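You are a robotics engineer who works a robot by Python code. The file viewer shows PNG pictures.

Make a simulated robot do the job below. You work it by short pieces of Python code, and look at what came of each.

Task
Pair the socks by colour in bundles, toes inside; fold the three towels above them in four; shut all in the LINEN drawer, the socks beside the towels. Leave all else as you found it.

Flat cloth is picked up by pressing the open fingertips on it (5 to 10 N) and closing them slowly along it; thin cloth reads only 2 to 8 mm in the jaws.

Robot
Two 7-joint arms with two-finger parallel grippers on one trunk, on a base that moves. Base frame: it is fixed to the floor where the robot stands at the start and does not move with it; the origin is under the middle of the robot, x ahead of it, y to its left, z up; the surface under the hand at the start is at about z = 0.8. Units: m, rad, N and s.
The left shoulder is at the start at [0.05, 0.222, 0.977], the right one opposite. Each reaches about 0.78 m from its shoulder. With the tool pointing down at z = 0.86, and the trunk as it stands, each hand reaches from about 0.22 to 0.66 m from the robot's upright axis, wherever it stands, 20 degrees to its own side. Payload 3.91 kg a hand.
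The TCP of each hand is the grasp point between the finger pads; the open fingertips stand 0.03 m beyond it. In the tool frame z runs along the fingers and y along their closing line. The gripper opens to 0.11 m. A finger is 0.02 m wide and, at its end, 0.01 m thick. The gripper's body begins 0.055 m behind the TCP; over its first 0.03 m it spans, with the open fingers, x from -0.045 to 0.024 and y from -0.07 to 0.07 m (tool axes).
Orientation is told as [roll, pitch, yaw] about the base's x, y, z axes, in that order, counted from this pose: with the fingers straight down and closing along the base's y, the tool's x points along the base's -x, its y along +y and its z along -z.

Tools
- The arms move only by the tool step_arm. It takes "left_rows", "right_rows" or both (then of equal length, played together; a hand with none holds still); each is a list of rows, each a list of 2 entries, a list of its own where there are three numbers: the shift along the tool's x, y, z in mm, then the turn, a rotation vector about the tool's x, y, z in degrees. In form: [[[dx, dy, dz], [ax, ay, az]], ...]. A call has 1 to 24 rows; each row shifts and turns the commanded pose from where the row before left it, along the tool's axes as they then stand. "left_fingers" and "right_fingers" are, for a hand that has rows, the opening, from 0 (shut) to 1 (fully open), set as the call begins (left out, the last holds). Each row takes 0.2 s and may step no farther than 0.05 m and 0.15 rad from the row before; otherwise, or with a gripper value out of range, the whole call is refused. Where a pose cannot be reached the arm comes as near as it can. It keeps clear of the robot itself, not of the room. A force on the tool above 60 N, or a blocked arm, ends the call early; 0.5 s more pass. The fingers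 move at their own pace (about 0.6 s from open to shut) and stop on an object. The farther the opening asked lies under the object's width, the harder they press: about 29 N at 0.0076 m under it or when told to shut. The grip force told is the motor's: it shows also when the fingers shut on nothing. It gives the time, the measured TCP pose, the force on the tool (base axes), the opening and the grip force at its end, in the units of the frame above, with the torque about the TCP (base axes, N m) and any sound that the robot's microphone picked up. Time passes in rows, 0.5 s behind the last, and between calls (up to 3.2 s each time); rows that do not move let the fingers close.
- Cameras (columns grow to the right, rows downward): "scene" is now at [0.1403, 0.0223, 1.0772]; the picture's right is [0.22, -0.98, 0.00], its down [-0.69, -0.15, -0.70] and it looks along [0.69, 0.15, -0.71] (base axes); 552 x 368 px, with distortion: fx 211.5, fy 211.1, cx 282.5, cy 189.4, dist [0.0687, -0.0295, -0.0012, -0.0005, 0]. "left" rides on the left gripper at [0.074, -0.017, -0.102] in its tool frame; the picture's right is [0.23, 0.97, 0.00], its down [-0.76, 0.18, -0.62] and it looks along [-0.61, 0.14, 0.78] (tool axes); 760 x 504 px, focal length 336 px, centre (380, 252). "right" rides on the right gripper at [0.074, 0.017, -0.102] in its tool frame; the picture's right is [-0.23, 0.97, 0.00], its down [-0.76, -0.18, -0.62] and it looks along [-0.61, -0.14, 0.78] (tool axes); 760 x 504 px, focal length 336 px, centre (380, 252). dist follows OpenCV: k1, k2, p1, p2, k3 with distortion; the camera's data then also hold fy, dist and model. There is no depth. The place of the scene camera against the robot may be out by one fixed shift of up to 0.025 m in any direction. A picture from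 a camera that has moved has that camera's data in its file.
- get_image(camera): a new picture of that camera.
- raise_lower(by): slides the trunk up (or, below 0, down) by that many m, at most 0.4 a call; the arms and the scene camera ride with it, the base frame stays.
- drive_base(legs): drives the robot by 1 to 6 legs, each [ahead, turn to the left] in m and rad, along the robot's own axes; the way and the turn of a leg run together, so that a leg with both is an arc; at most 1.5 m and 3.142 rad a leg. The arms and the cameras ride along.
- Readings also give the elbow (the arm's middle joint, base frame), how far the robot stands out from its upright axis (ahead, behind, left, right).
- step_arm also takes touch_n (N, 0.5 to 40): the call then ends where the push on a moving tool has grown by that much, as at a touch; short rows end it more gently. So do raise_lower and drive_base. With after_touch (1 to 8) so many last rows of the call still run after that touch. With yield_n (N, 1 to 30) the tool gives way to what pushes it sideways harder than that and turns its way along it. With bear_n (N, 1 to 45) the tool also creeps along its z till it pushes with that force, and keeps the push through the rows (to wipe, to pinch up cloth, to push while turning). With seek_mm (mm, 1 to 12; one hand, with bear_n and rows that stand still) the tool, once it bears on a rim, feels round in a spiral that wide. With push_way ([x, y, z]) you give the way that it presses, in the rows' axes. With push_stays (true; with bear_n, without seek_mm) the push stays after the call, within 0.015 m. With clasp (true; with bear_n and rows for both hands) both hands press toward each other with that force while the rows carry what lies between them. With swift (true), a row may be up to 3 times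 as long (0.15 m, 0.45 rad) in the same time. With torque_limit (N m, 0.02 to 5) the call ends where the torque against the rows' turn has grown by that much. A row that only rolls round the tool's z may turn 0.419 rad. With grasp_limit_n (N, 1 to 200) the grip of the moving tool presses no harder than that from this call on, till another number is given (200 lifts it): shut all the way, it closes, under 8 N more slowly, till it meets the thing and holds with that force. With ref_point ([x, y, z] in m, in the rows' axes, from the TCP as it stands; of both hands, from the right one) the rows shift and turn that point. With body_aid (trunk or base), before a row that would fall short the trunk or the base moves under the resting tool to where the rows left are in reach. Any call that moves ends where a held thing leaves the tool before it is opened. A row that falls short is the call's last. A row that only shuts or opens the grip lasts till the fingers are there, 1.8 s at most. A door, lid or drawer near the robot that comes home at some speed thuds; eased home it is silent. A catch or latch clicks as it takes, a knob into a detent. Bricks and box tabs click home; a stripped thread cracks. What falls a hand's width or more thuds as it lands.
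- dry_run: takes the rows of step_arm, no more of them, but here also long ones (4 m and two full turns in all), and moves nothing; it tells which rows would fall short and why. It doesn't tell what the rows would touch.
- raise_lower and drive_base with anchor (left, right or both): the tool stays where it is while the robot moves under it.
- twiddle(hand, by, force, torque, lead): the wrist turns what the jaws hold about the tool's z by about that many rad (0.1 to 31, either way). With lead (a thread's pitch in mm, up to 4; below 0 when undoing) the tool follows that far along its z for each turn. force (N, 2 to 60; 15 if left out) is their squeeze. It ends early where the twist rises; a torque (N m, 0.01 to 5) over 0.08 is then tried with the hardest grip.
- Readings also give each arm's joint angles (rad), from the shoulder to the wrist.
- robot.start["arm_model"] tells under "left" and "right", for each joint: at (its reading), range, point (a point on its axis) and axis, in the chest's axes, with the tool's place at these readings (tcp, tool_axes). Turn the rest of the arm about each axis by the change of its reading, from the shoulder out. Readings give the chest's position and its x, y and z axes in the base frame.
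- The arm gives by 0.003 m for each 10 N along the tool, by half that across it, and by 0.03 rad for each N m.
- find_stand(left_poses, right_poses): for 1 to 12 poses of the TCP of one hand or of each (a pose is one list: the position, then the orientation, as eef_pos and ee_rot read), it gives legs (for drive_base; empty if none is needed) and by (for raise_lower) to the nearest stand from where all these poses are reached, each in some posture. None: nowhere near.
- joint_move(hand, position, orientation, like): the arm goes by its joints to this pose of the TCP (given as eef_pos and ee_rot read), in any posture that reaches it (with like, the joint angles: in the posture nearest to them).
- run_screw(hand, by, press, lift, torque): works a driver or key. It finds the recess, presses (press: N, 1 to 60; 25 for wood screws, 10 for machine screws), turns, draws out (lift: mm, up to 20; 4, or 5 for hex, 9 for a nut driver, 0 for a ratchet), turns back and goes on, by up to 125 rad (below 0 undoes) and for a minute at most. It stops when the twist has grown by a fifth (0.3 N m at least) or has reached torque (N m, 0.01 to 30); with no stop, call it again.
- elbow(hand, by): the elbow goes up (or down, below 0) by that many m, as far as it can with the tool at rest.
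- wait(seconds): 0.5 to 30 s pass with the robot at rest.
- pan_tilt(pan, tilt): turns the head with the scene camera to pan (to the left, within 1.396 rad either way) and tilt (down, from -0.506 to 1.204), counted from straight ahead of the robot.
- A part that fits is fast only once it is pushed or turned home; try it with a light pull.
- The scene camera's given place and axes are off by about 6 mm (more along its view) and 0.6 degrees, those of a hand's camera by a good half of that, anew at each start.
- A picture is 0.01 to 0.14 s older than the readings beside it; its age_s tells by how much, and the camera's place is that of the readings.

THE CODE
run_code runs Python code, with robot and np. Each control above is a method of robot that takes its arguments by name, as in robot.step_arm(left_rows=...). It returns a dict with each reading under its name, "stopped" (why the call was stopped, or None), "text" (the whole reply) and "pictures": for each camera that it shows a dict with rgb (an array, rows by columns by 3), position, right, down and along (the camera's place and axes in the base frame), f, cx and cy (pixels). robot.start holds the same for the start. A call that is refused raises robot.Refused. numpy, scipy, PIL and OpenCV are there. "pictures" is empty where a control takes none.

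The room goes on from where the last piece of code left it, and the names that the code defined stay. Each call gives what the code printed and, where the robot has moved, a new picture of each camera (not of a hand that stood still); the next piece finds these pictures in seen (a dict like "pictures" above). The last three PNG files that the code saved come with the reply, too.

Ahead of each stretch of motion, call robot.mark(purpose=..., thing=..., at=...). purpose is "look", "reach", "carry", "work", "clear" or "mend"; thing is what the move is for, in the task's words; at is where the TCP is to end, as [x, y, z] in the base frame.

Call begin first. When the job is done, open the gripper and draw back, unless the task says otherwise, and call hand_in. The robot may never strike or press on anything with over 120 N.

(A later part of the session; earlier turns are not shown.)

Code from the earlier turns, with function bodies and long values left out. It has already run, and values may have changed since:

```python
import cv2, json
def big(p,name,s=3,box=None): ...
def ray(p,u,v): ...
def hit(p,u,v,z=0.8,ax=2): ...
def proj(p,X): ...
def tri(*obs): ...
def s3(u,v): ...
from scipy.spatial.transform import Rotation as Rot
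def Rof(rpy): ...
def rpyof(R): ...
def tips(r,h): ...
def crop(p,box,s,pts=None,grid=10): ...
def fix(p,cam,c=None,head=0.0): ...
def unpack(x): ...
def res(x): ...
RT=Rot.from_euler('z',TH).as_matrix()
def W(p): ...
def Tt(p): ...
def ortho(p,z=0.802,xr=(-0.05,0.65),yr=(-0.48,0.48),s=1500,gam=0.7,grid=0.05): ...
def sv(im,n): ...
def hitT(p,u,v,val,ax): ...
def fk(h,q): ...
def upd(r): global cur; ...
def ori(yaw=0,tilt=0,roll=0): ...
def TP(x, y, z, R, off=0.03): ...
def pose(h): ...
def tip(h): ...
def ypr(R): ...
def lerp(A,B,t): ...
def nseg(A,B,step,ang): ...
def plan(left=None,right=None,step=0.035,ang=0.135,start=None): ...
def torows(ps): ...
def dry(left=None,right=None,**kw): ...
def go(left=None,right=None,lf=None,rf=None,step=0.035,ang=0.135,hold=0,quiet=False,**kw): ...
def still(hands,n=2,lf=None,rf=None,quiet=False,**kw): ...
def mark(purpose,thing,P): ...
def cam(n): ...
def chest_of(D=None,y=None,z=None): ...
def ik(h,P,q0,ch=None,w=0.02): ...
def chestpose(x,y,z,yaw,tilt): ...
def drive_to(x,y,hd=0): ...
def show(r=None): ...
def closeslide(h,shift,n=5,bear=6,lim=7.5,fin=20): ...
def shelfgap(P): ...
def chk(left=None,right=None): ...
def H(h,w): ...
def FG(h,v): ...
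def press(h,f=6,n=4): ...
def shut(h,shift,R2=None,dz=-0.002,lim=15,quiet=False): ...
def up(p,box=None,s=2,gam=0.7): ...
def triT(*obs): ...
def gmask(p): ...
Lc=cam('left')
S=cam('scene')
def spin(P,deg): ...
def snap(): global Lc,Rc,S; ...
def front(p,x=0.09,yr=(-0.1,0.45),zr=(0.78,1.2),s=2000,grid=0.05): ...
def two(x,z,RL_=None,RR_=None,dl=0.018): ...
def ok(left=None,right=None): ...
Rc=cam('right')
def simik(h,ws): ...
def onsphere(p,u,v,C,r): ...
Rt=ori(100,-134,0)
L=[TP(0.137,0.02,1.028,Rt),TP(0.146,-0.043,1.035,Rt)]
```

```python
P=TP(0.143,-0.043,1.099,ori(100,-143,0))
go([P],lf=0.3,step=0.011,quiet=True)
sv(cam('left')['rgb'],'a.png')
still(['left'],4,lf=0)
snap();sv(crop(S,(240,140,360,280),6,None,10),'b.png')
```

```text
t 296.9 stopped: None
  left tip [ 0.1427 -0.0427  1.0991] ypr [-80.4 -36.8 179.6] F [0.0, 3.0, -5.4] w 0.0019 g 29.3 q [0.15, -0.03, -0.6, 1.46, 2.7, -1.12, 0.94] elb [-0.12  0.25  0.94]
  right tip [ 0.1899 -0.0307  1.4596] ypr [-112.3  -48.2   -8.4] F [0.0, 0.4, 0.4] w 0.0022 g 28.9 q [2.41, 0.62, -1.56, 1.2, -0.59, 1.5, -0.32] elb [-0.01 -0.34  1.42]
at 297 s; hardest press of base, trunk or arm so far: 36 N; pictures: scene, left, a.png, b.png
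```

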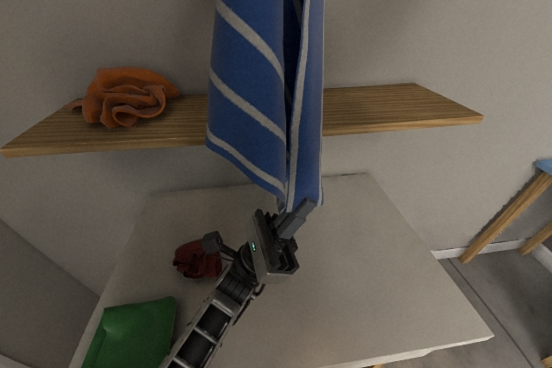

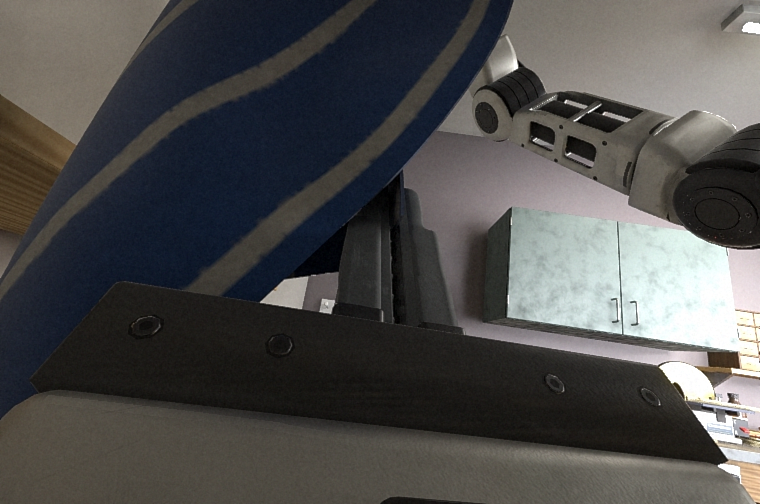

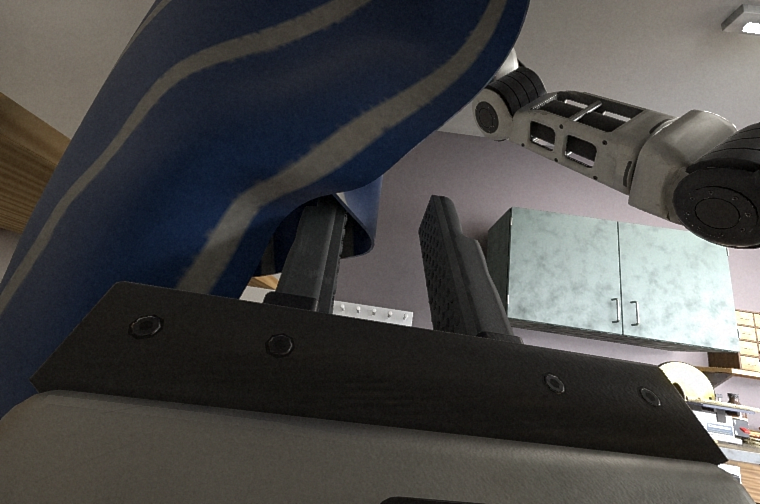

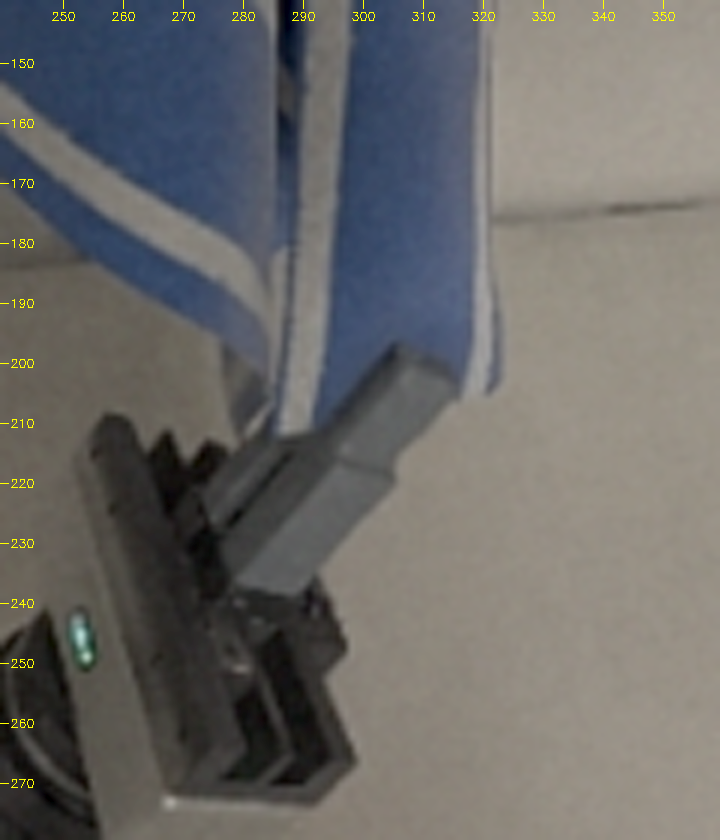

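```python
RL=ori(90,-42,0);RR=ori(-270,28,0)
L=[TP(0.14,-0.02,1.11,ori(97,-110,0)),TP(0.12,0.0,1.125,ori(93,-75,0)),TP(0.09,0.008,1.14,RL)]
Rr=[TP(0.17,-0.17,1.39,ori(-165,-10,-35)),TP(0.13,-0.28,1.28,ori(-220,18,-20)),TP(0.09,-0.35,1.155,RR)]
ok(L,Rr);simik('right',Rr)
mark('carry','blue towel',L[-1])
go(L,Rr,step=0.022,ang=0.12,hold=2)
upd(robot.pan_tilt(pan=-0.25,tilt=0.85))
snap();big(S,'a.png',2.5)
```

```text
shelf gap {'left': np.float64(0.119), 'right': np.float64(0.186)} DRY every row is in reach
right q [ 2.73  1.64 -2.26  1.77 -1.03  1.91  1.95] maxerr 0.0002 elb [-0.17 -0.48  1.22] wrist [ 0.09 -0.45  1.35] wrist zmin 1.349
rows 28
t 304.0 stopped: None
  left tip [0.0896 0.0074 1.1389] ypr [ 90.2 -42.1   0. ] F [0.5, 1.4, 0.3] w 0.0019 g 29.2 q [1.94, 0.69, -1.68, 2.2, 1.96, -0.78, 3.01] elb [0.04 0.44 1.31]
  right tip [ 0.09   -0.3511  1.1564] ypr [90.  27.8  0.3] F [1.0, 0.0, 1.2] w 0.0022 g 29.3 q [2.61, 1.63, -2.15, 1.76, -1.02, 1.9, 1.94] elb [-0.17 -0.48  1.22]
at 306 s; hardest press of base, trunk or arm so far: 36 N; pictures: scene, right, left, a.png
```

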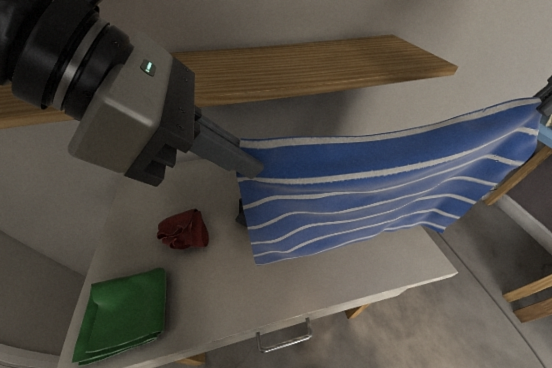

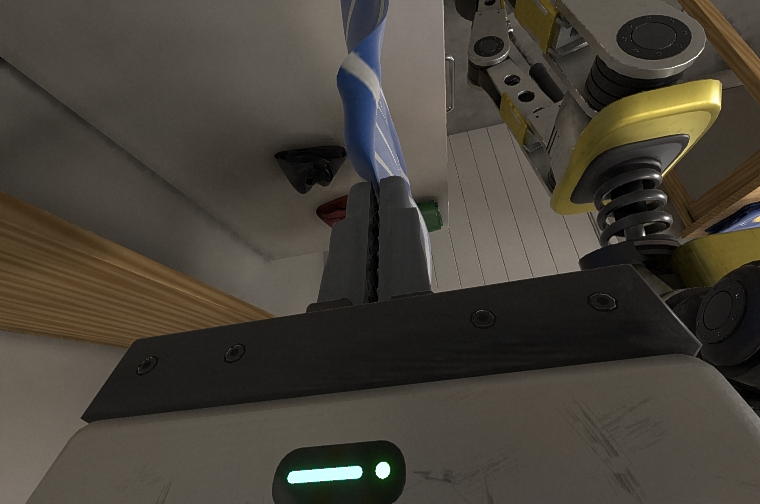

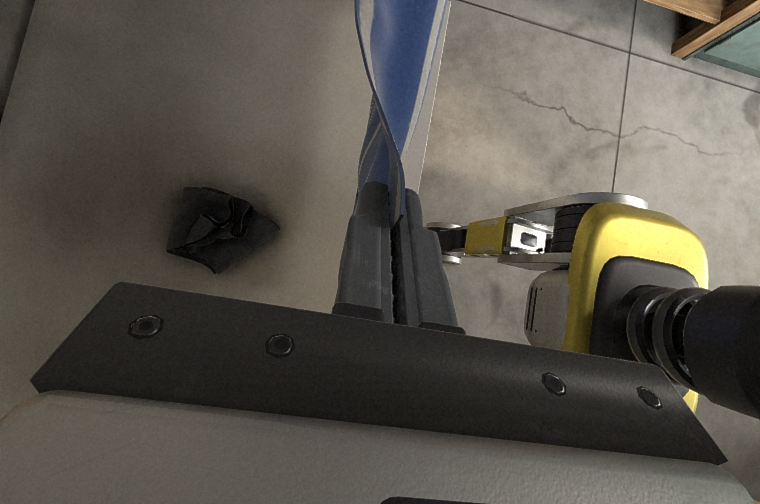

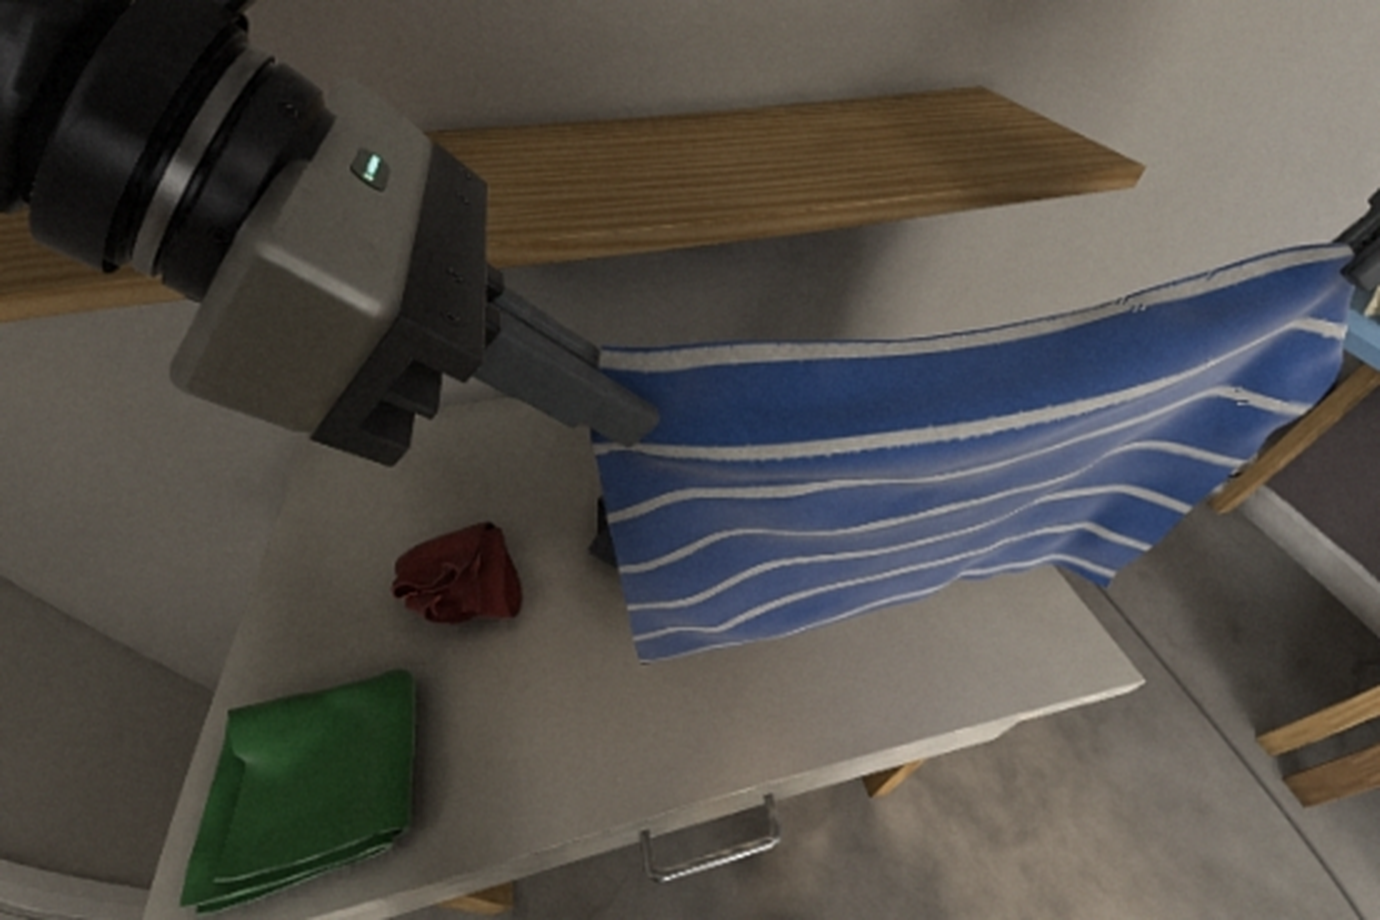

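```python
snap()
sv(front(S,0.09,(-0.45,0.1),(0.78,1.22),1600),'a.png')
RL=ori(75,-38,0)
def two(x,z,ro=0,dl=0.008): return TP(x,0.008,z-dl,ori(75,-38,-ro)),TP(x,-0.355,z,ori(90,28,-ro))
w=[two(0.0,1.115),two(-0.015,1.075),two(0.02,1.05),two(0.17,0.925),two(0.10,0.9,10),two(0.05,0.85,20),two(0.04,0.815,25)]
chk([a for a,b in w],[b for a,b in w]);simik('left',[a for a,b in w]);simik('right',[b for a,b in w])
```

```text
shelf gap {'left': np.float64(0.068), 'right': np.float64(0.084)} DRY every row is in reach
left q [ 0.44  0.65 -1.45  2.08  0.29 -0.74  2.97] maxerr 0.0002 elb [-0.08  0.43  1.  ] wrist [-0.02  0.15  0.96] wrist zmin 0.964
right q [ 1.66  1.85 -2.53  1.87 -0.9   0.39  0.97] maxerr 0.0001 elb [-0.25 -0.47  1.2 ] wrist [-0.05 -0.45  0.99] wrist zmin 0.991
at 306 s; hardest press of base, trunk or arm so far: 36 N; pictures: scene, a.png
```

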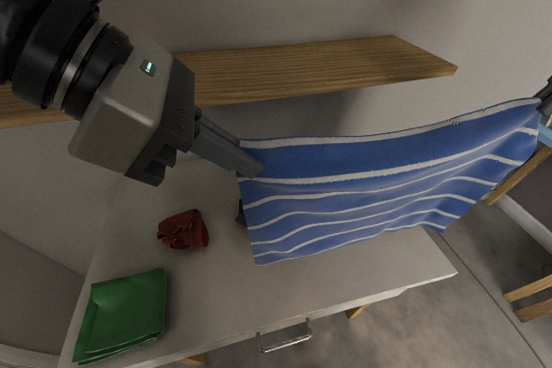

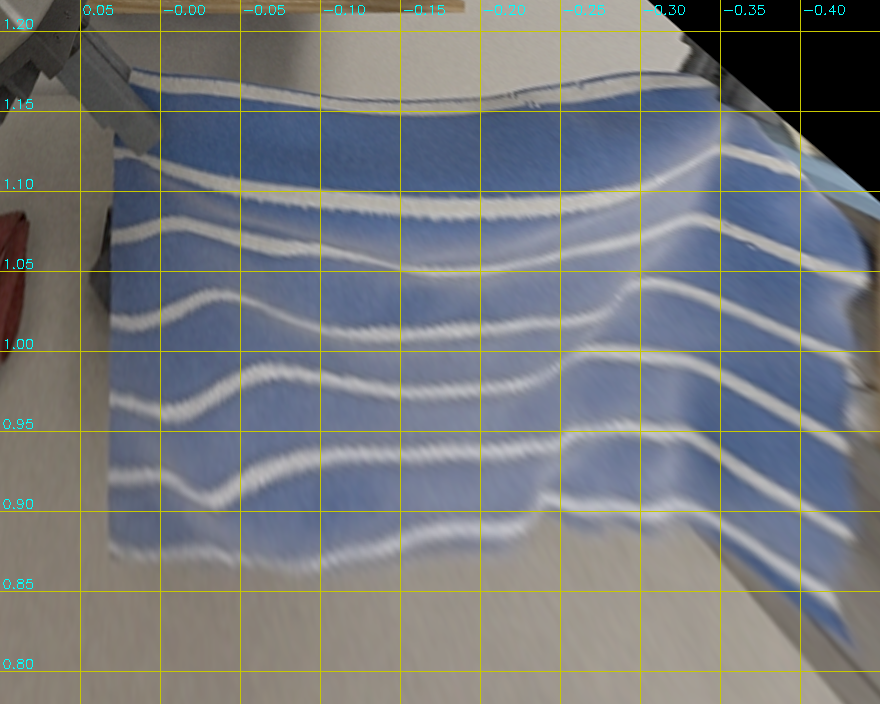

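```python
def two(x,z,ro=0,dl=0.014): return TP(x,0.023,z-dl,ori(75,-38,-ro)),TP(x,-0.341,z,ori(90,28,-ro))
w=[two(0.0,1.125),two(-0.02,1.085),two(-0.015,1.068),two(0.04,1.045),two(0.168,0.942)]
ok([a for a,b in w],[b for a,b in w])
mark('work','blue towel (lay flat)',w[-1][0])
go([a for a,b in w],[b for a,b in w],step=[0.013,0.011,0.01,0.016,0.02])
snap();sv(ortho(S,z=0.802,xr=(-0.06,0.3),yr=(-0.45,0.1),s=2200),'a.png')
```

```text
shelf gap {'left': np.float64(0.069), 'right': np.float64(0.081)} DRY every row is in reach
rows 28
t 312.4 stopped: None
  left tip [0.1672 0.0232 0.9295] ypr [ 74.9 -37.8  -0.1] F [-2.2, 1.9, -0.7] w 0.0019 g 28.8 q [1.48, 0.52, -1.87, 1.68, 2.01, -0.76, 2.18] elb [0.08 0.4  1.2 ]
  right tip [ 0.1684 -0.3418  0.9415] ypr [90.  27.8  0. ] F [0.8, 2.0, 1.2] w 0.0022 g 28.7 q [1.68, 1.39, -2.01, 1.55, -1.03, 1.2, 1.55] elb [-0.1  -0.47  1.23]
at 313 s; hardest press of base, trunk or arm so far: 36 N; pictures: scene, right, left, a.png
```

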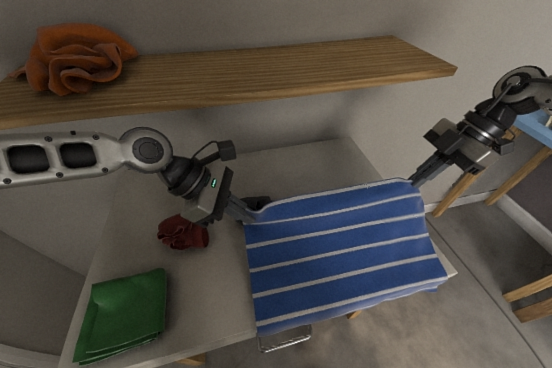

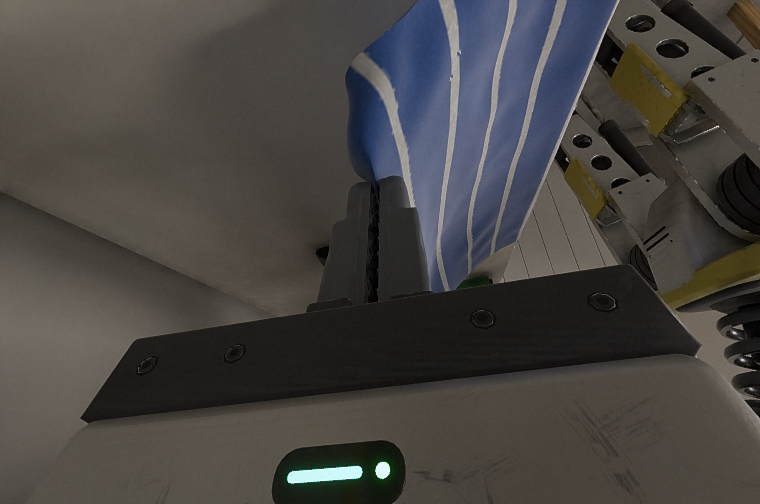

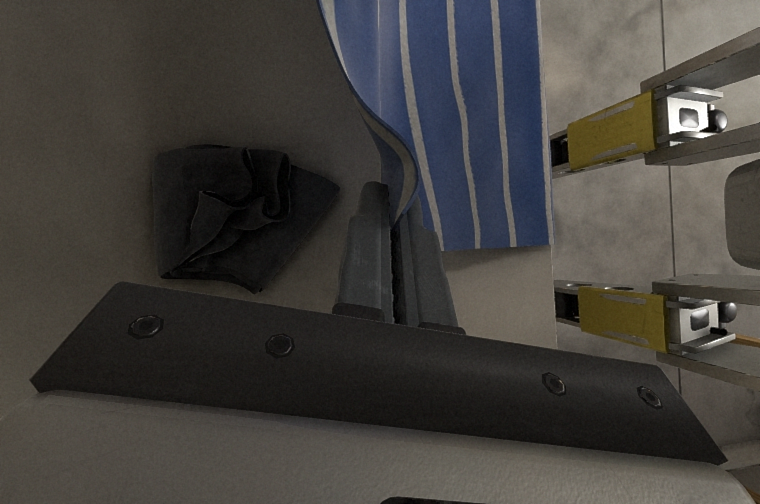

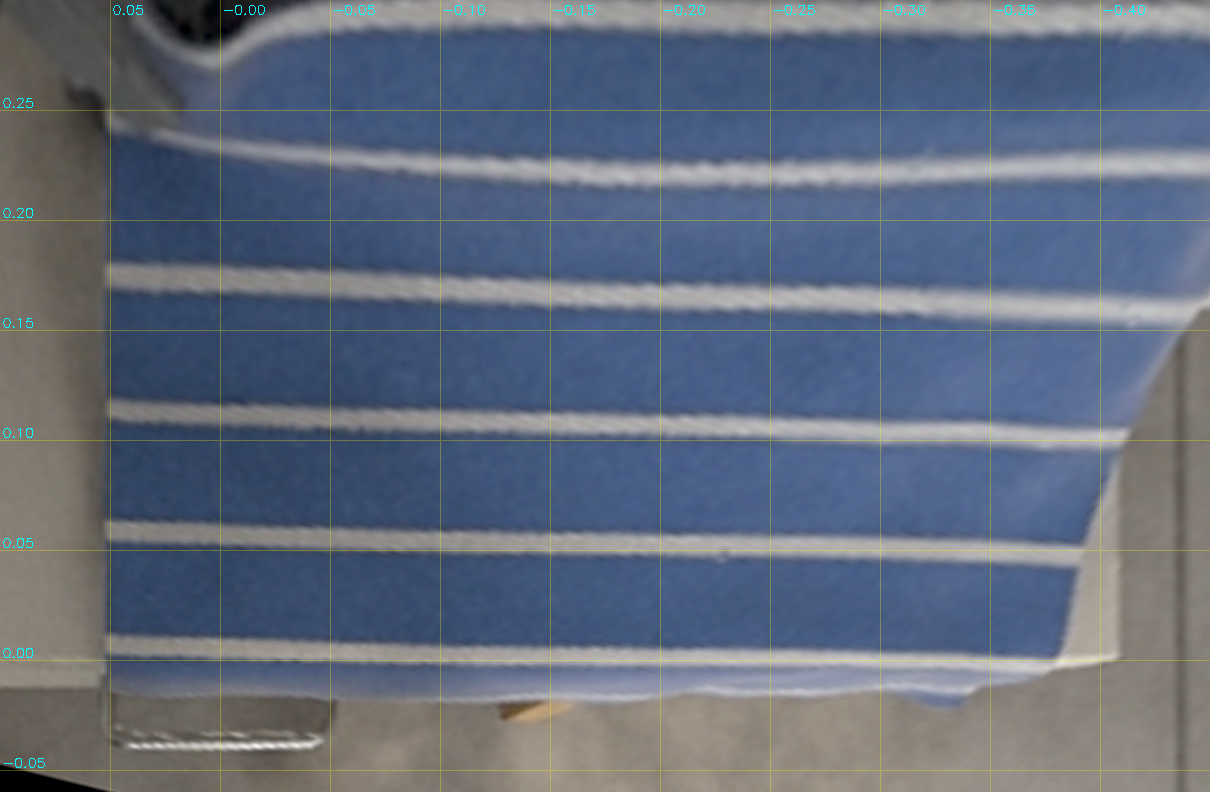

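```python
w=[two(0.232,0.947,12)]
ok([a for a,b in w],[b for a,b in w])
go([a for a,b in w],[b for a,b in w],step=0.012)
snap();sv(ortho(S,z=0.802,xr=(-0.06,0.3),yr=(-0.45,0.1),s=2200),'a.png')
```

```text
shelf gap {'left': np.float64(0.044), 'right': np.float64(0.047)} DRY every row is in reach
rows 5
t 314.3 stopped: None
  left tip [0.2323 0.0229 0.9321] ypr [ 74.9 -38.  -12. ] F [-0.7, 1.3, 0.4] w 0.0019 g 29.1 q [1.47, 0.51, -1.86, 1.6, 1.9, -0.63, 2.21] elb [0.08 0.4  1.2 ]
  right tip [ 0.2328 -0.3413  0.9477] ypr [ 90.   28.4 -12.2] F [0.3, 1.6, 0.2] w 0.0022 g 29.0 q [1.64, 1.33, -1.96, 1.48, -0.99, 1.0, 1.54] elb [-0.09 -0.46  1.23]
at 315 s; hardest press of base, trunk or arm so far: 36 N; pictures: scene, right, left, a.png
```

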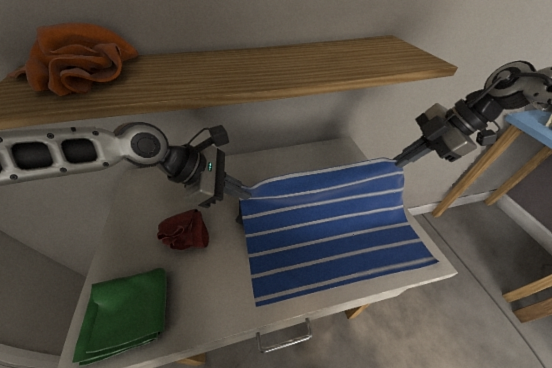

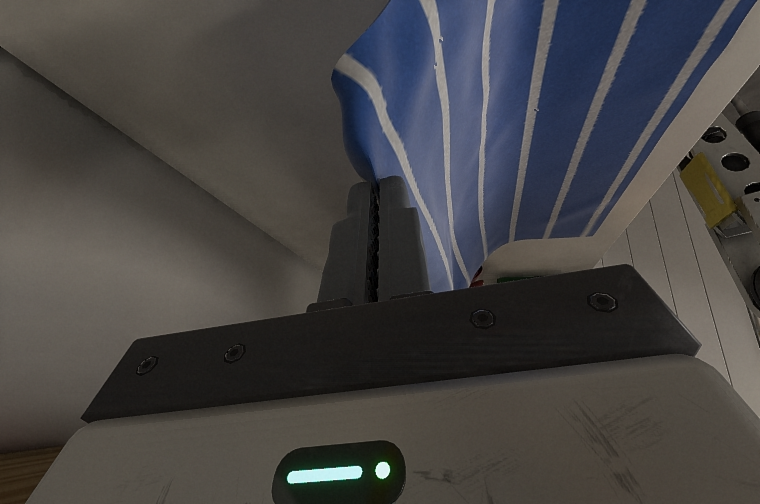

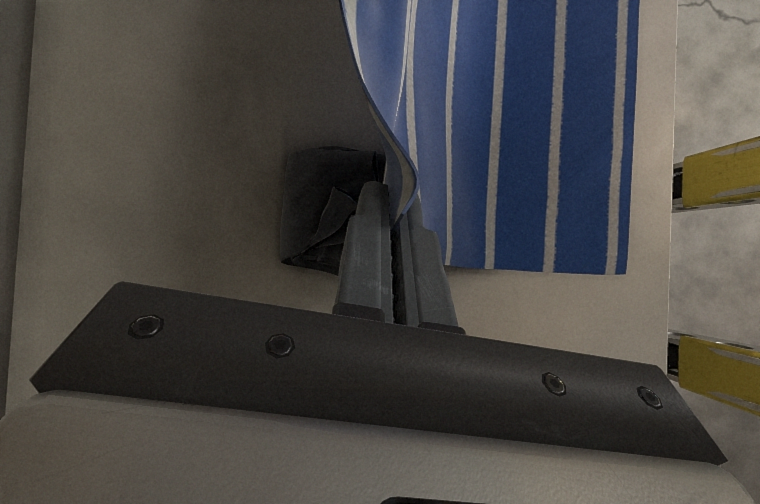

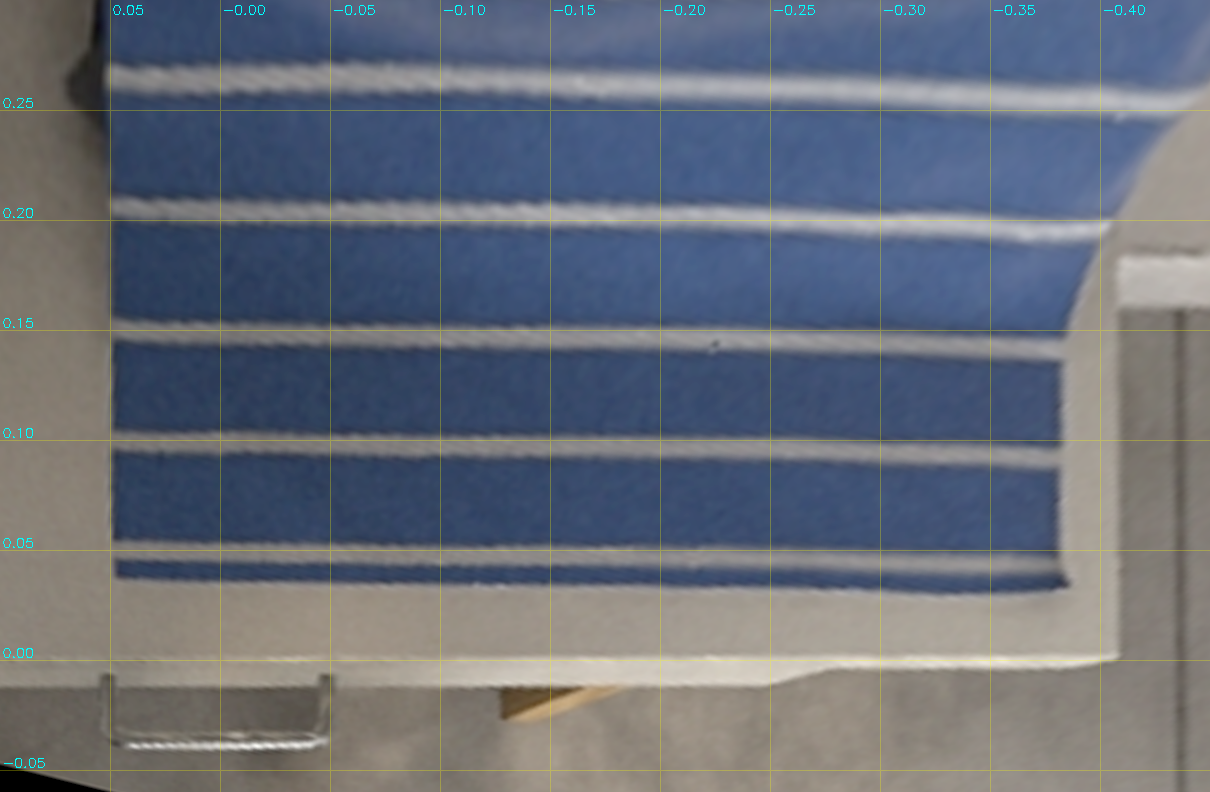

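```python
arcR=[(0.19,0.93,12),(0.15,0.922,12),(0.11,0.897,15),(0.075,0.858,20),(0.060,0.828,24),(0.057,0.814,25)]
arcL=[(0.19,0.918,12),(0.155,0.911,12),(0.118,0.888,15),(0.086,0.853,20),(0.071,0.826,24),(0.068,0.815,25)]
L=[TP(x,0.026,z,ori(75,-36,-ro)) for x,z,ro in arcL];Rr=[TP(x,-0.341,z,ori(90,26,-ro)) for x,z,ro in arcR]
ok(L,Rr)
mark('work','blue towel (first fold)',L[-1])
go(L,Rr,step=0.017)
snap();sv(ortho(S,z=0.803,xr=(-0.06,0.3),yr=(-0.45,0.1),s=2200),'a.png')
```

```text
shelf gap {'left': np.float64(0.045), 'right': np.float64(0.046)} DRY every row is in reach
rows 17
t 318.5 stopped: None
  left tip [0.0678 0.0266 0.8158] ypr [ 74.7 -35.9 -25.2] F [1.0, 2.5, 2.8] w 0.0019 g 28.4 q [0.62, 0.7, -1.53, 2.09, 0.38, -0.73, 3.01] elb [-0.04  0.44  1.03]
  right tip [ 0.0564 -0.3413  0.8141] ypr [ 90.2  26.  -24.8] F [0.3, 1.7, 1.3] w 0.0022 g 29.0 q [1.37, 1.73, -2.31, 1.92, -0.86, 0.25, 1.02] elb [-0.21 -0.48  1.22]
at 319 s; hardest press of base, trunk or arm so far: 36 N; pictures: scene, right, left, a.png
```

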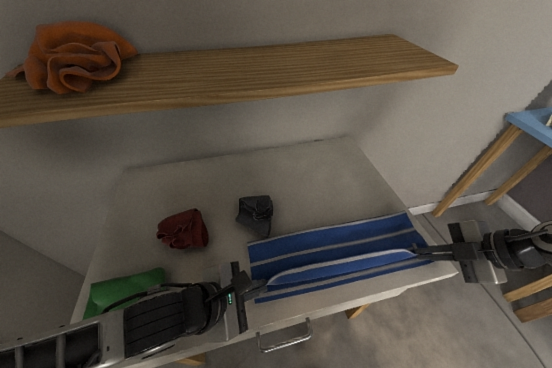

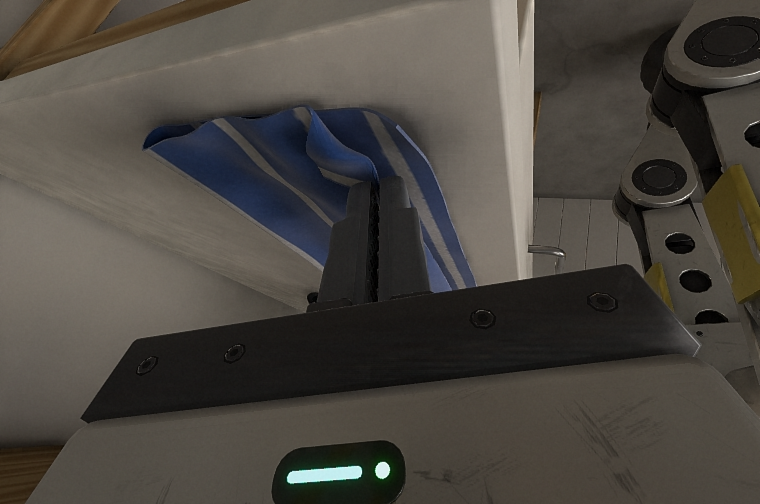

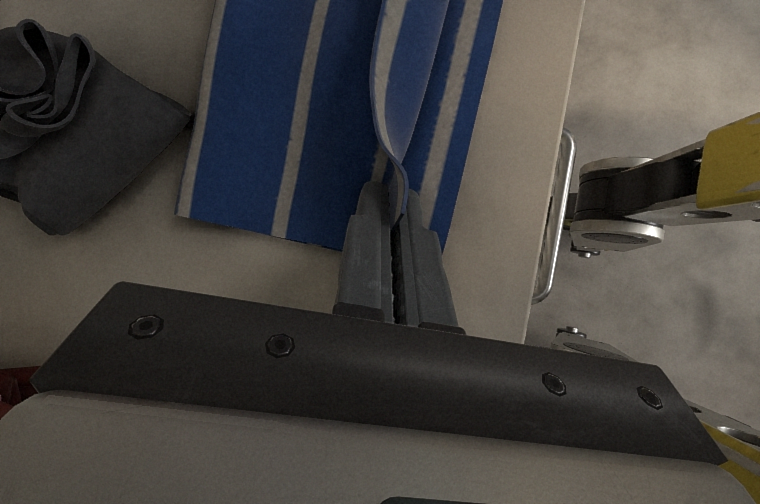

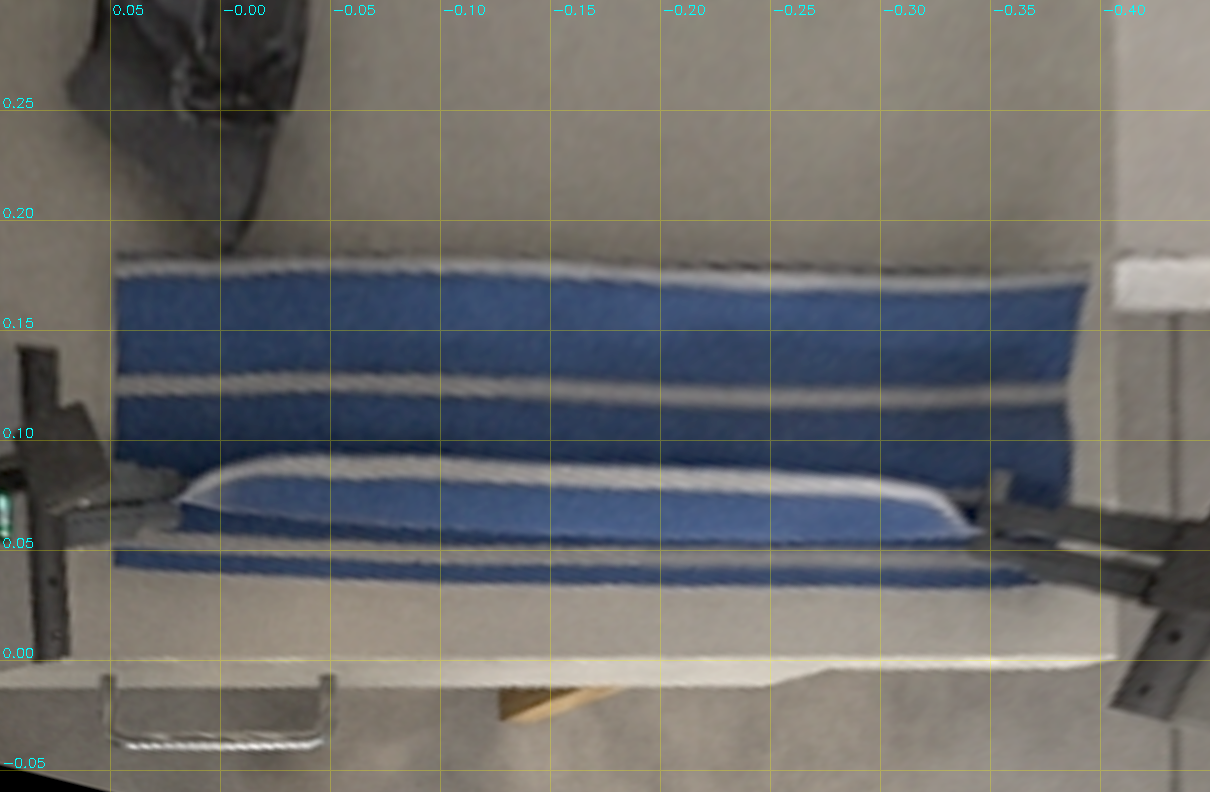

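```python
sv(crop(S,(240,200,440,320),7,None,10),'a.png')
for uv in((383,0),(374,50),(372,100),(385,140)):
    print(uv,[np.round(proj(S,W(hitT(Lc,*uv,z,2)))[0],0).tolist()+np.round(hitT(Lc,*uv,z,2),3).tolist() for z in(0.815,0.83,0.845)])
```

```text
(383, 0) [[302.0, 267.0, 0.087, -0.066, 0.815], [297.0, 268.0, 0.081, -0.054, 0.83], [293.0, 269.0, 0.076, -0.042, 0.845]]
(374, 50) [[292.0, 270.0, 0.087, -0.043, 0.815], [288.0, 270.0, 0.081, -0.033, 0.83], [284.0, 271.0, 0.076, -0.024, 0.845]]
(372, 100) [[282.0, 274.0, 0.083, -0.019, 0.815], [279.0, 274.0, 0.078, -0.012, 0.83], [276.0, 275.0, 0.073, -0.005, 0.845]]
(385, 140) [[275.0, 280.0, 0.073, -0.002, 0.815], [273.0, 280.0, 0.07, 0.004, 0.83], [270.0, 280.0, 0.066, 0.009, 0.845]]
at 319 s; hardest press of base, trunk or arm so far: 36 N; pictures: a.png
```

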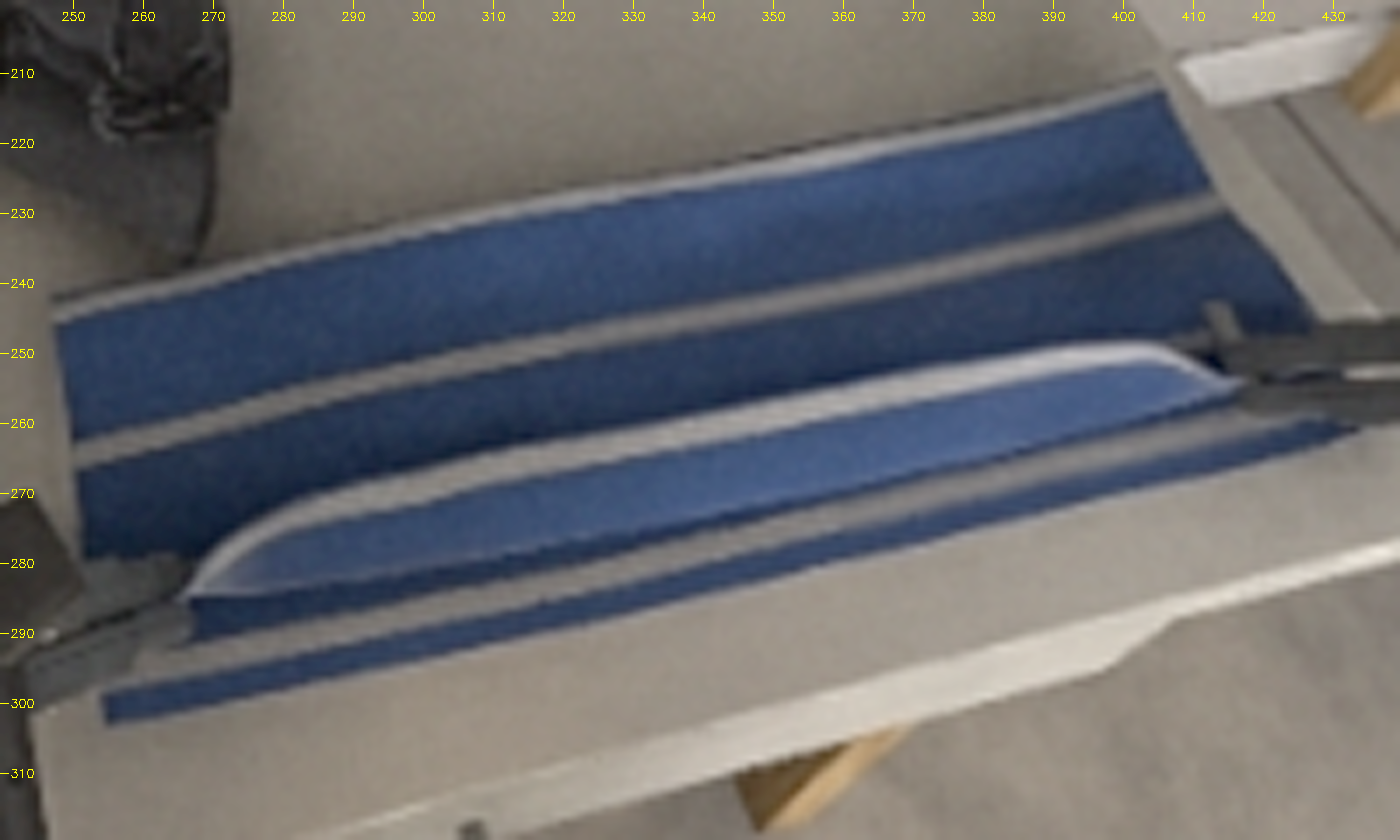

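```python
def lowest(P):
    p,R=P;pts=[(x,y,z) for x in(-.045,.024) for y in(-.07,.07) for z in(-.055,-.12)]+[(0.074+a,b,-0.102+c) for a in(-.025,.025) for b in(-.04,.04) for c in(-.025,.025)]
    Q=np.array([Tt(p+R@np.array(o)) for o in pts]);on=(Q[:,0]>-0.005)&(abs(Q[:,1])<0.412)
    return round(Q[on,2].min(),3) if on.any() else None
for yaw,tl,ro in((75,-56,25),(80,-56,25),(85,-56,30),(75,-56,40),(90,-60,25)):
    Pl=TP(0.068,0.026,0.832,ori(yaw,tl,-ro));Pq=TP(0.057,-0.341,0.825,ori(90,45,-35))
    print(yaw,tl,ro,lowest(Pl),lowest(Pq),np.round(RT.T@Pl[1][:,2],2));chk([Pl],[Pq])
```

```text
75 -56 25 0.854 0.934 [ 0.21 -0.84 -0.51]
shelf gap {'left': np.float64(0.268), 'right': np.float64(0.286)} DRY every row is in reach
80 -56 25 0.854 0.934 [ 0.29 -0.81 -0.51]
shelf gap {'left': np.float64(0.27), 'right': np.float64(0.286)} DRY every row is in reach
85 -56 30 0.855 0.934 [ 0.44 -0.76 -0.48]
shelf gap {'left': np.float64(0.27), 'right': np.float64(0.286)} DRY every row is in reach
75 -56 40 0.856 0.934 [ 0.46 -0.78 -0.43]
shelf gap {'left': np.float64(0.27), 'right': np.float64(0.286)} DRY every row is in reach
90 -60 25 0.846 0.934 [ 0.42 -0.78 -0.45]
shelf gap {'left': np.float64(0.27), 'right': np.float64(0.286)} DRY every row is in reach
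at 319 s; hardest press of base, trunk or arm so far: 36 N; pictures: scene
```

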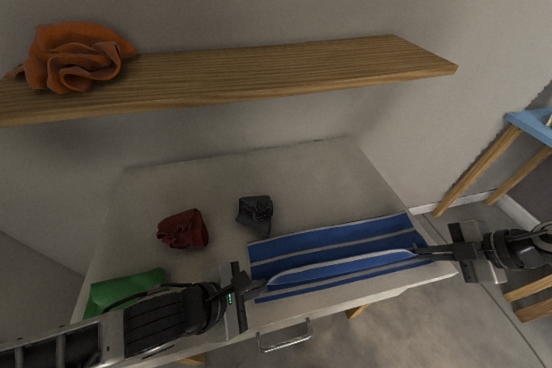

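```python
def lowest(P):
    p,R=P;g=np.linspace
    pts=[(x,y,z) for x in g(-.045,.024,4) for y in g(-.075,.075,11) for z in g(-.055,-.13,4)]+[(0.074+a,b,-0.102+c) for a in(-.025,0,.025) for b in(-.04,0,.04) for c in(-.025,0,.025)]
    Q=np.array([Tt(p+R@np.array(o)) for o in pts]);on=(Q[:,0]>-0.008)&(abs(Q[:,1])<0.415)
    return round(Q[on,2].min(),3) if on.any() else None
def lean(R,deg): return Rot.from_rotvec(RT@[0,-np.radians(deg),0]).as_matrix()@R
for tl,le in((-54,35),(-54,50),(-54,60)):
    Pl=TP(0.068,0.026,0.828,lean(ori(90,tl,0),le));Pq=TP(0.057,-0.341,0.822,lean(ori(90,42,0),le))
    print(tl,le,lowest(Pl),lowest(Pq),np.round(RT.T@Pl[1][:,2],2));chk([Pl],[Pq]);simik('left',[Pl]);simik('right',[Pq])
```

```text
-54 35 0.796 0.856 [ 0.34 -0.81 -0.48]
shelf gap {'left': np.float64(0.27), 'right': np.float64(0.286)} DRY every row is in reach
left q [ 0.44  0.8  -1.45  2.01  0.1  -0.26  2.92] maxerr 0.0 elb [-0.09  0.46  1.03] wrist [-0.01  0.2   0.93] wrist zmin 0.934
right q [ 1.46  1.6  -2.53  1.61  0.12  0.71 -0.17] maxerr 0.0002 elb [-0.17 -0.48  1.21] wrist [-0.04 -0.49  0.96] wrist zmin 0.956
-54 50 0.779 0.851 [ 0.45 -0.81 -0.38]
shelf gap {'left': np.float64(0.27), 'right': np.float64(0.286)} DRY every row is in reach
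left q [ 0.17  0.76 -1.24  1.98 -0.33 -0.18  2.95] maxerr 0.0001 elb [-0.14  0.46  1.  ] wrist [-0.03  0.2   0.91] wrist zmin 0.911
right q [ 1.27  1.52 -2.54  1.57  0.61  0.87 -0.79] maxerr 0.0002 elb [-0.15 -0.48  1.2 ] wrist [-0.07 -0.49  0.93] wrist zmin 0.927
-54 60 0.77 0.84 [ 0.51 -0.81 -0.29]
shelf gap {'left': np.float64(0.27), 'right': np.float64(0.286)} DRY every row is in reach
left q [-0.03  0.69 -1.05  1.93 -0.62 -0.06  2.94] maxerr 0.0002 elb [-0.18  0.44  0.99] wrist [-0.04  0.2   0.89] wrist zmin 0.893
right q [ 1.12  1.42 -2.54  1.5   0.84  1.07 -1.08] maxerr 0.0002 elb [-0.13 -0.47  1.19] wrist [-0.08 -0.49  0.9 ] wrist zmin 0.904
at 319 s; hardest press of base, trunk or arm so far: 36 N; pictures: scene
```

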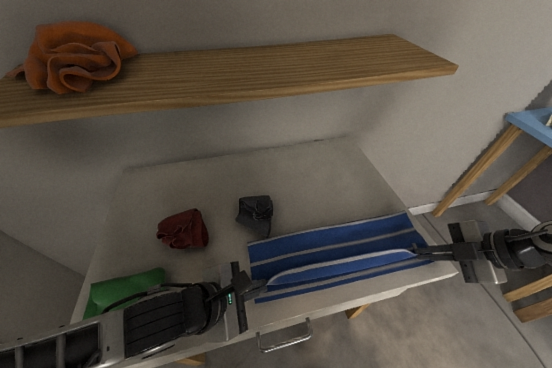

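```python
Pl=TP(0.078,0.026,0.852,lean(ori(90,-54,0),42));Pq=TP(0.066,-0.341,0.85,lean(ori(90,40,0),42))
pl=plan([Pl],[Pq],0.01,0.1);print([lowest(P) for P in pl['left']],[lowest(P) for P in pl['right']])
ok([Pl],[Pq])
mark('work','blue towel (hem)',Pl)
go([Pl],[Pq],step=0.012,ang=0.1)
snap();sv(crop(S,(240,200,440,320),7,None,10),'a.png')
```

```text
[np.float64(0.831), np.float64(0.829), np.float64(0.819), np.float64(0.816), np.float64(0.814), np.float64(0.812)] [np.float64(0.862), np.float64(0.863), np.float64(0.864), np.float64(0.865), np.float64(0.856), np.float64(0.857)]
shelf gap {'left': np.float64(0.27), 'right': np.float64(0.286)} DRY every row is in reach
rows 5
t 320.1 stopped: None
  left tip [0.0779 0.0264 0.8524] ypr [ 47.6 -36.8 -56.7] F [2.2, 1.4, 0.0] w 0.0019 g 29.3 q [0.27, 0.79, -1.24, 2.07, 0.23, -0.3, 2.6] elb [-0.12  0.46  1.01]
  right tip [ 0.0662 -0.3411  0.85  ] ypr [119.1  28.2 -49.4] F [0.3, 1.1, 0.3] w 0.0022 g 29.1 q [1.61, 1.75, -2.55, 1.71, -0.04, 0.65, -0.14] elb [-0.22 -0.48  1.21]
at 321 s; hardest press of base, trunk or arm so far: 36 N; pictures: scene, right, left, a.png
```

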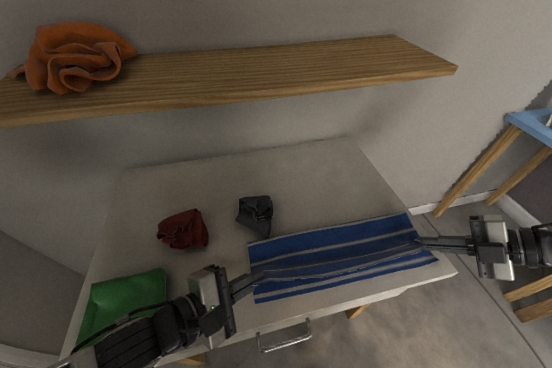

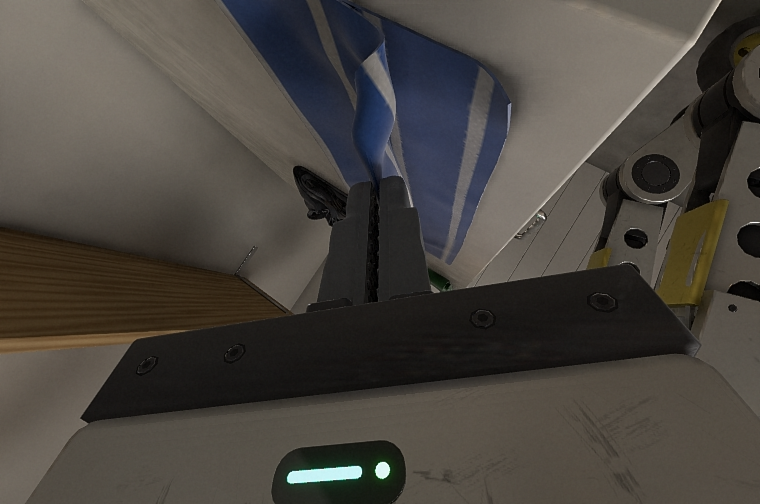

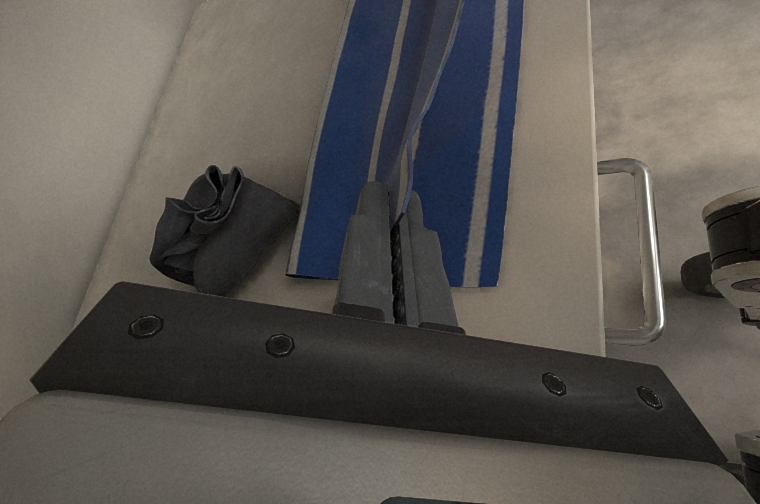

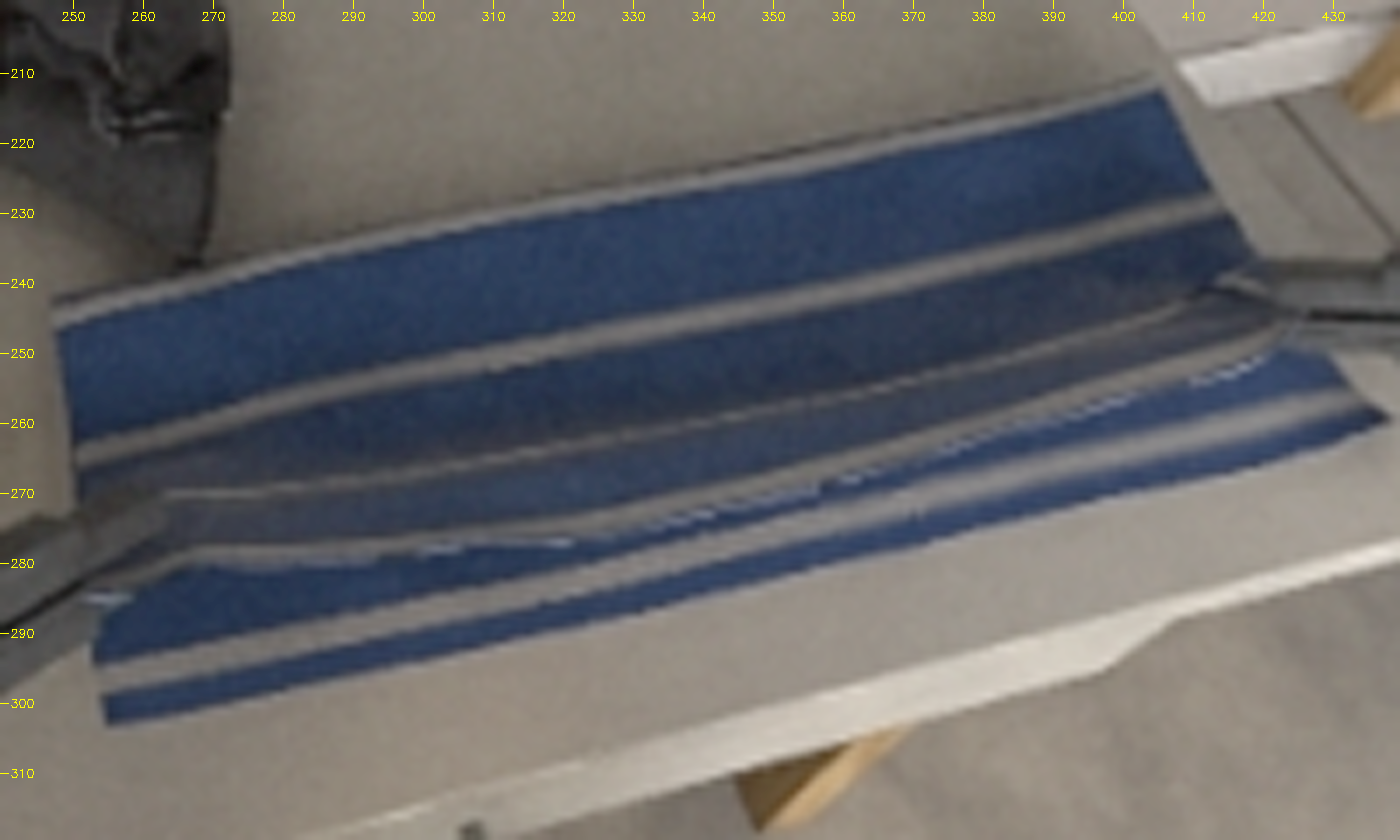

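```python
show()
print(tip('left'), tip('right'))
snap()
sv(ortho(S,0.803,(-0.05,0.35),(-0.45,0.45),1200,0.05),'a.png')
```

```text
t 320.1 stopped: None
  left tip [0.0779 0.0264 0.8524] ypr [ 47.6 -36.8 -56.7] F [2.2, 1.4, 0.0] w 0.0019 g 29.3 q [0.27, 0.79, -1.24, 2.07, 0.23, -0.3, 2.6] elb [-0.12  0.46  1.01]
  right tip [ 0.0662 -0.3411  0.85  ] ypr [119.1  28.2 -49.4] F [0.3, 1.1, 0.3] w 0.0022 g 29.1 q [1.61, 1.75, -2.55, 1.71, -0.04, 0.65, -0.14] elb [-0.22 -0.48  1.21]
[0.0779 0.0264 0.8524] [ 0.0662 -0.3411  0.85  ]
at 321 s; hardest press of base, trunk or arm so far: 36 N; pictures: a.png
```

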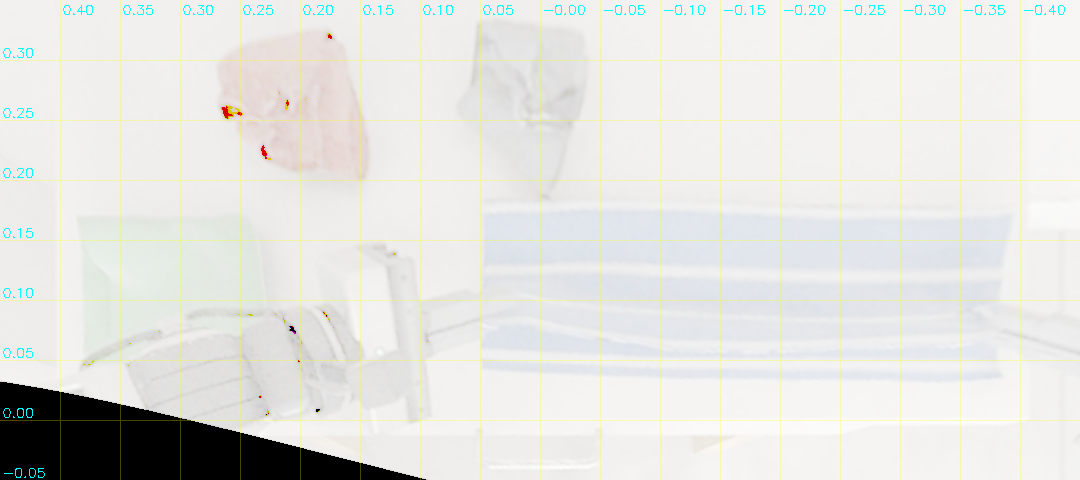

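```python
sv(cv2.resize(S['rgb'],None,fx=2.5,fy=2.5,interpolation=cv2.INTER_CUBIC),'a.png')
sv(np.hstack([Lc['rgb'],Rc['rgb']]),'b.png')
```

```text
at 321 s; hardest press of base, trunk or arm so far: 36 N; pictures: a.png, b.png
```

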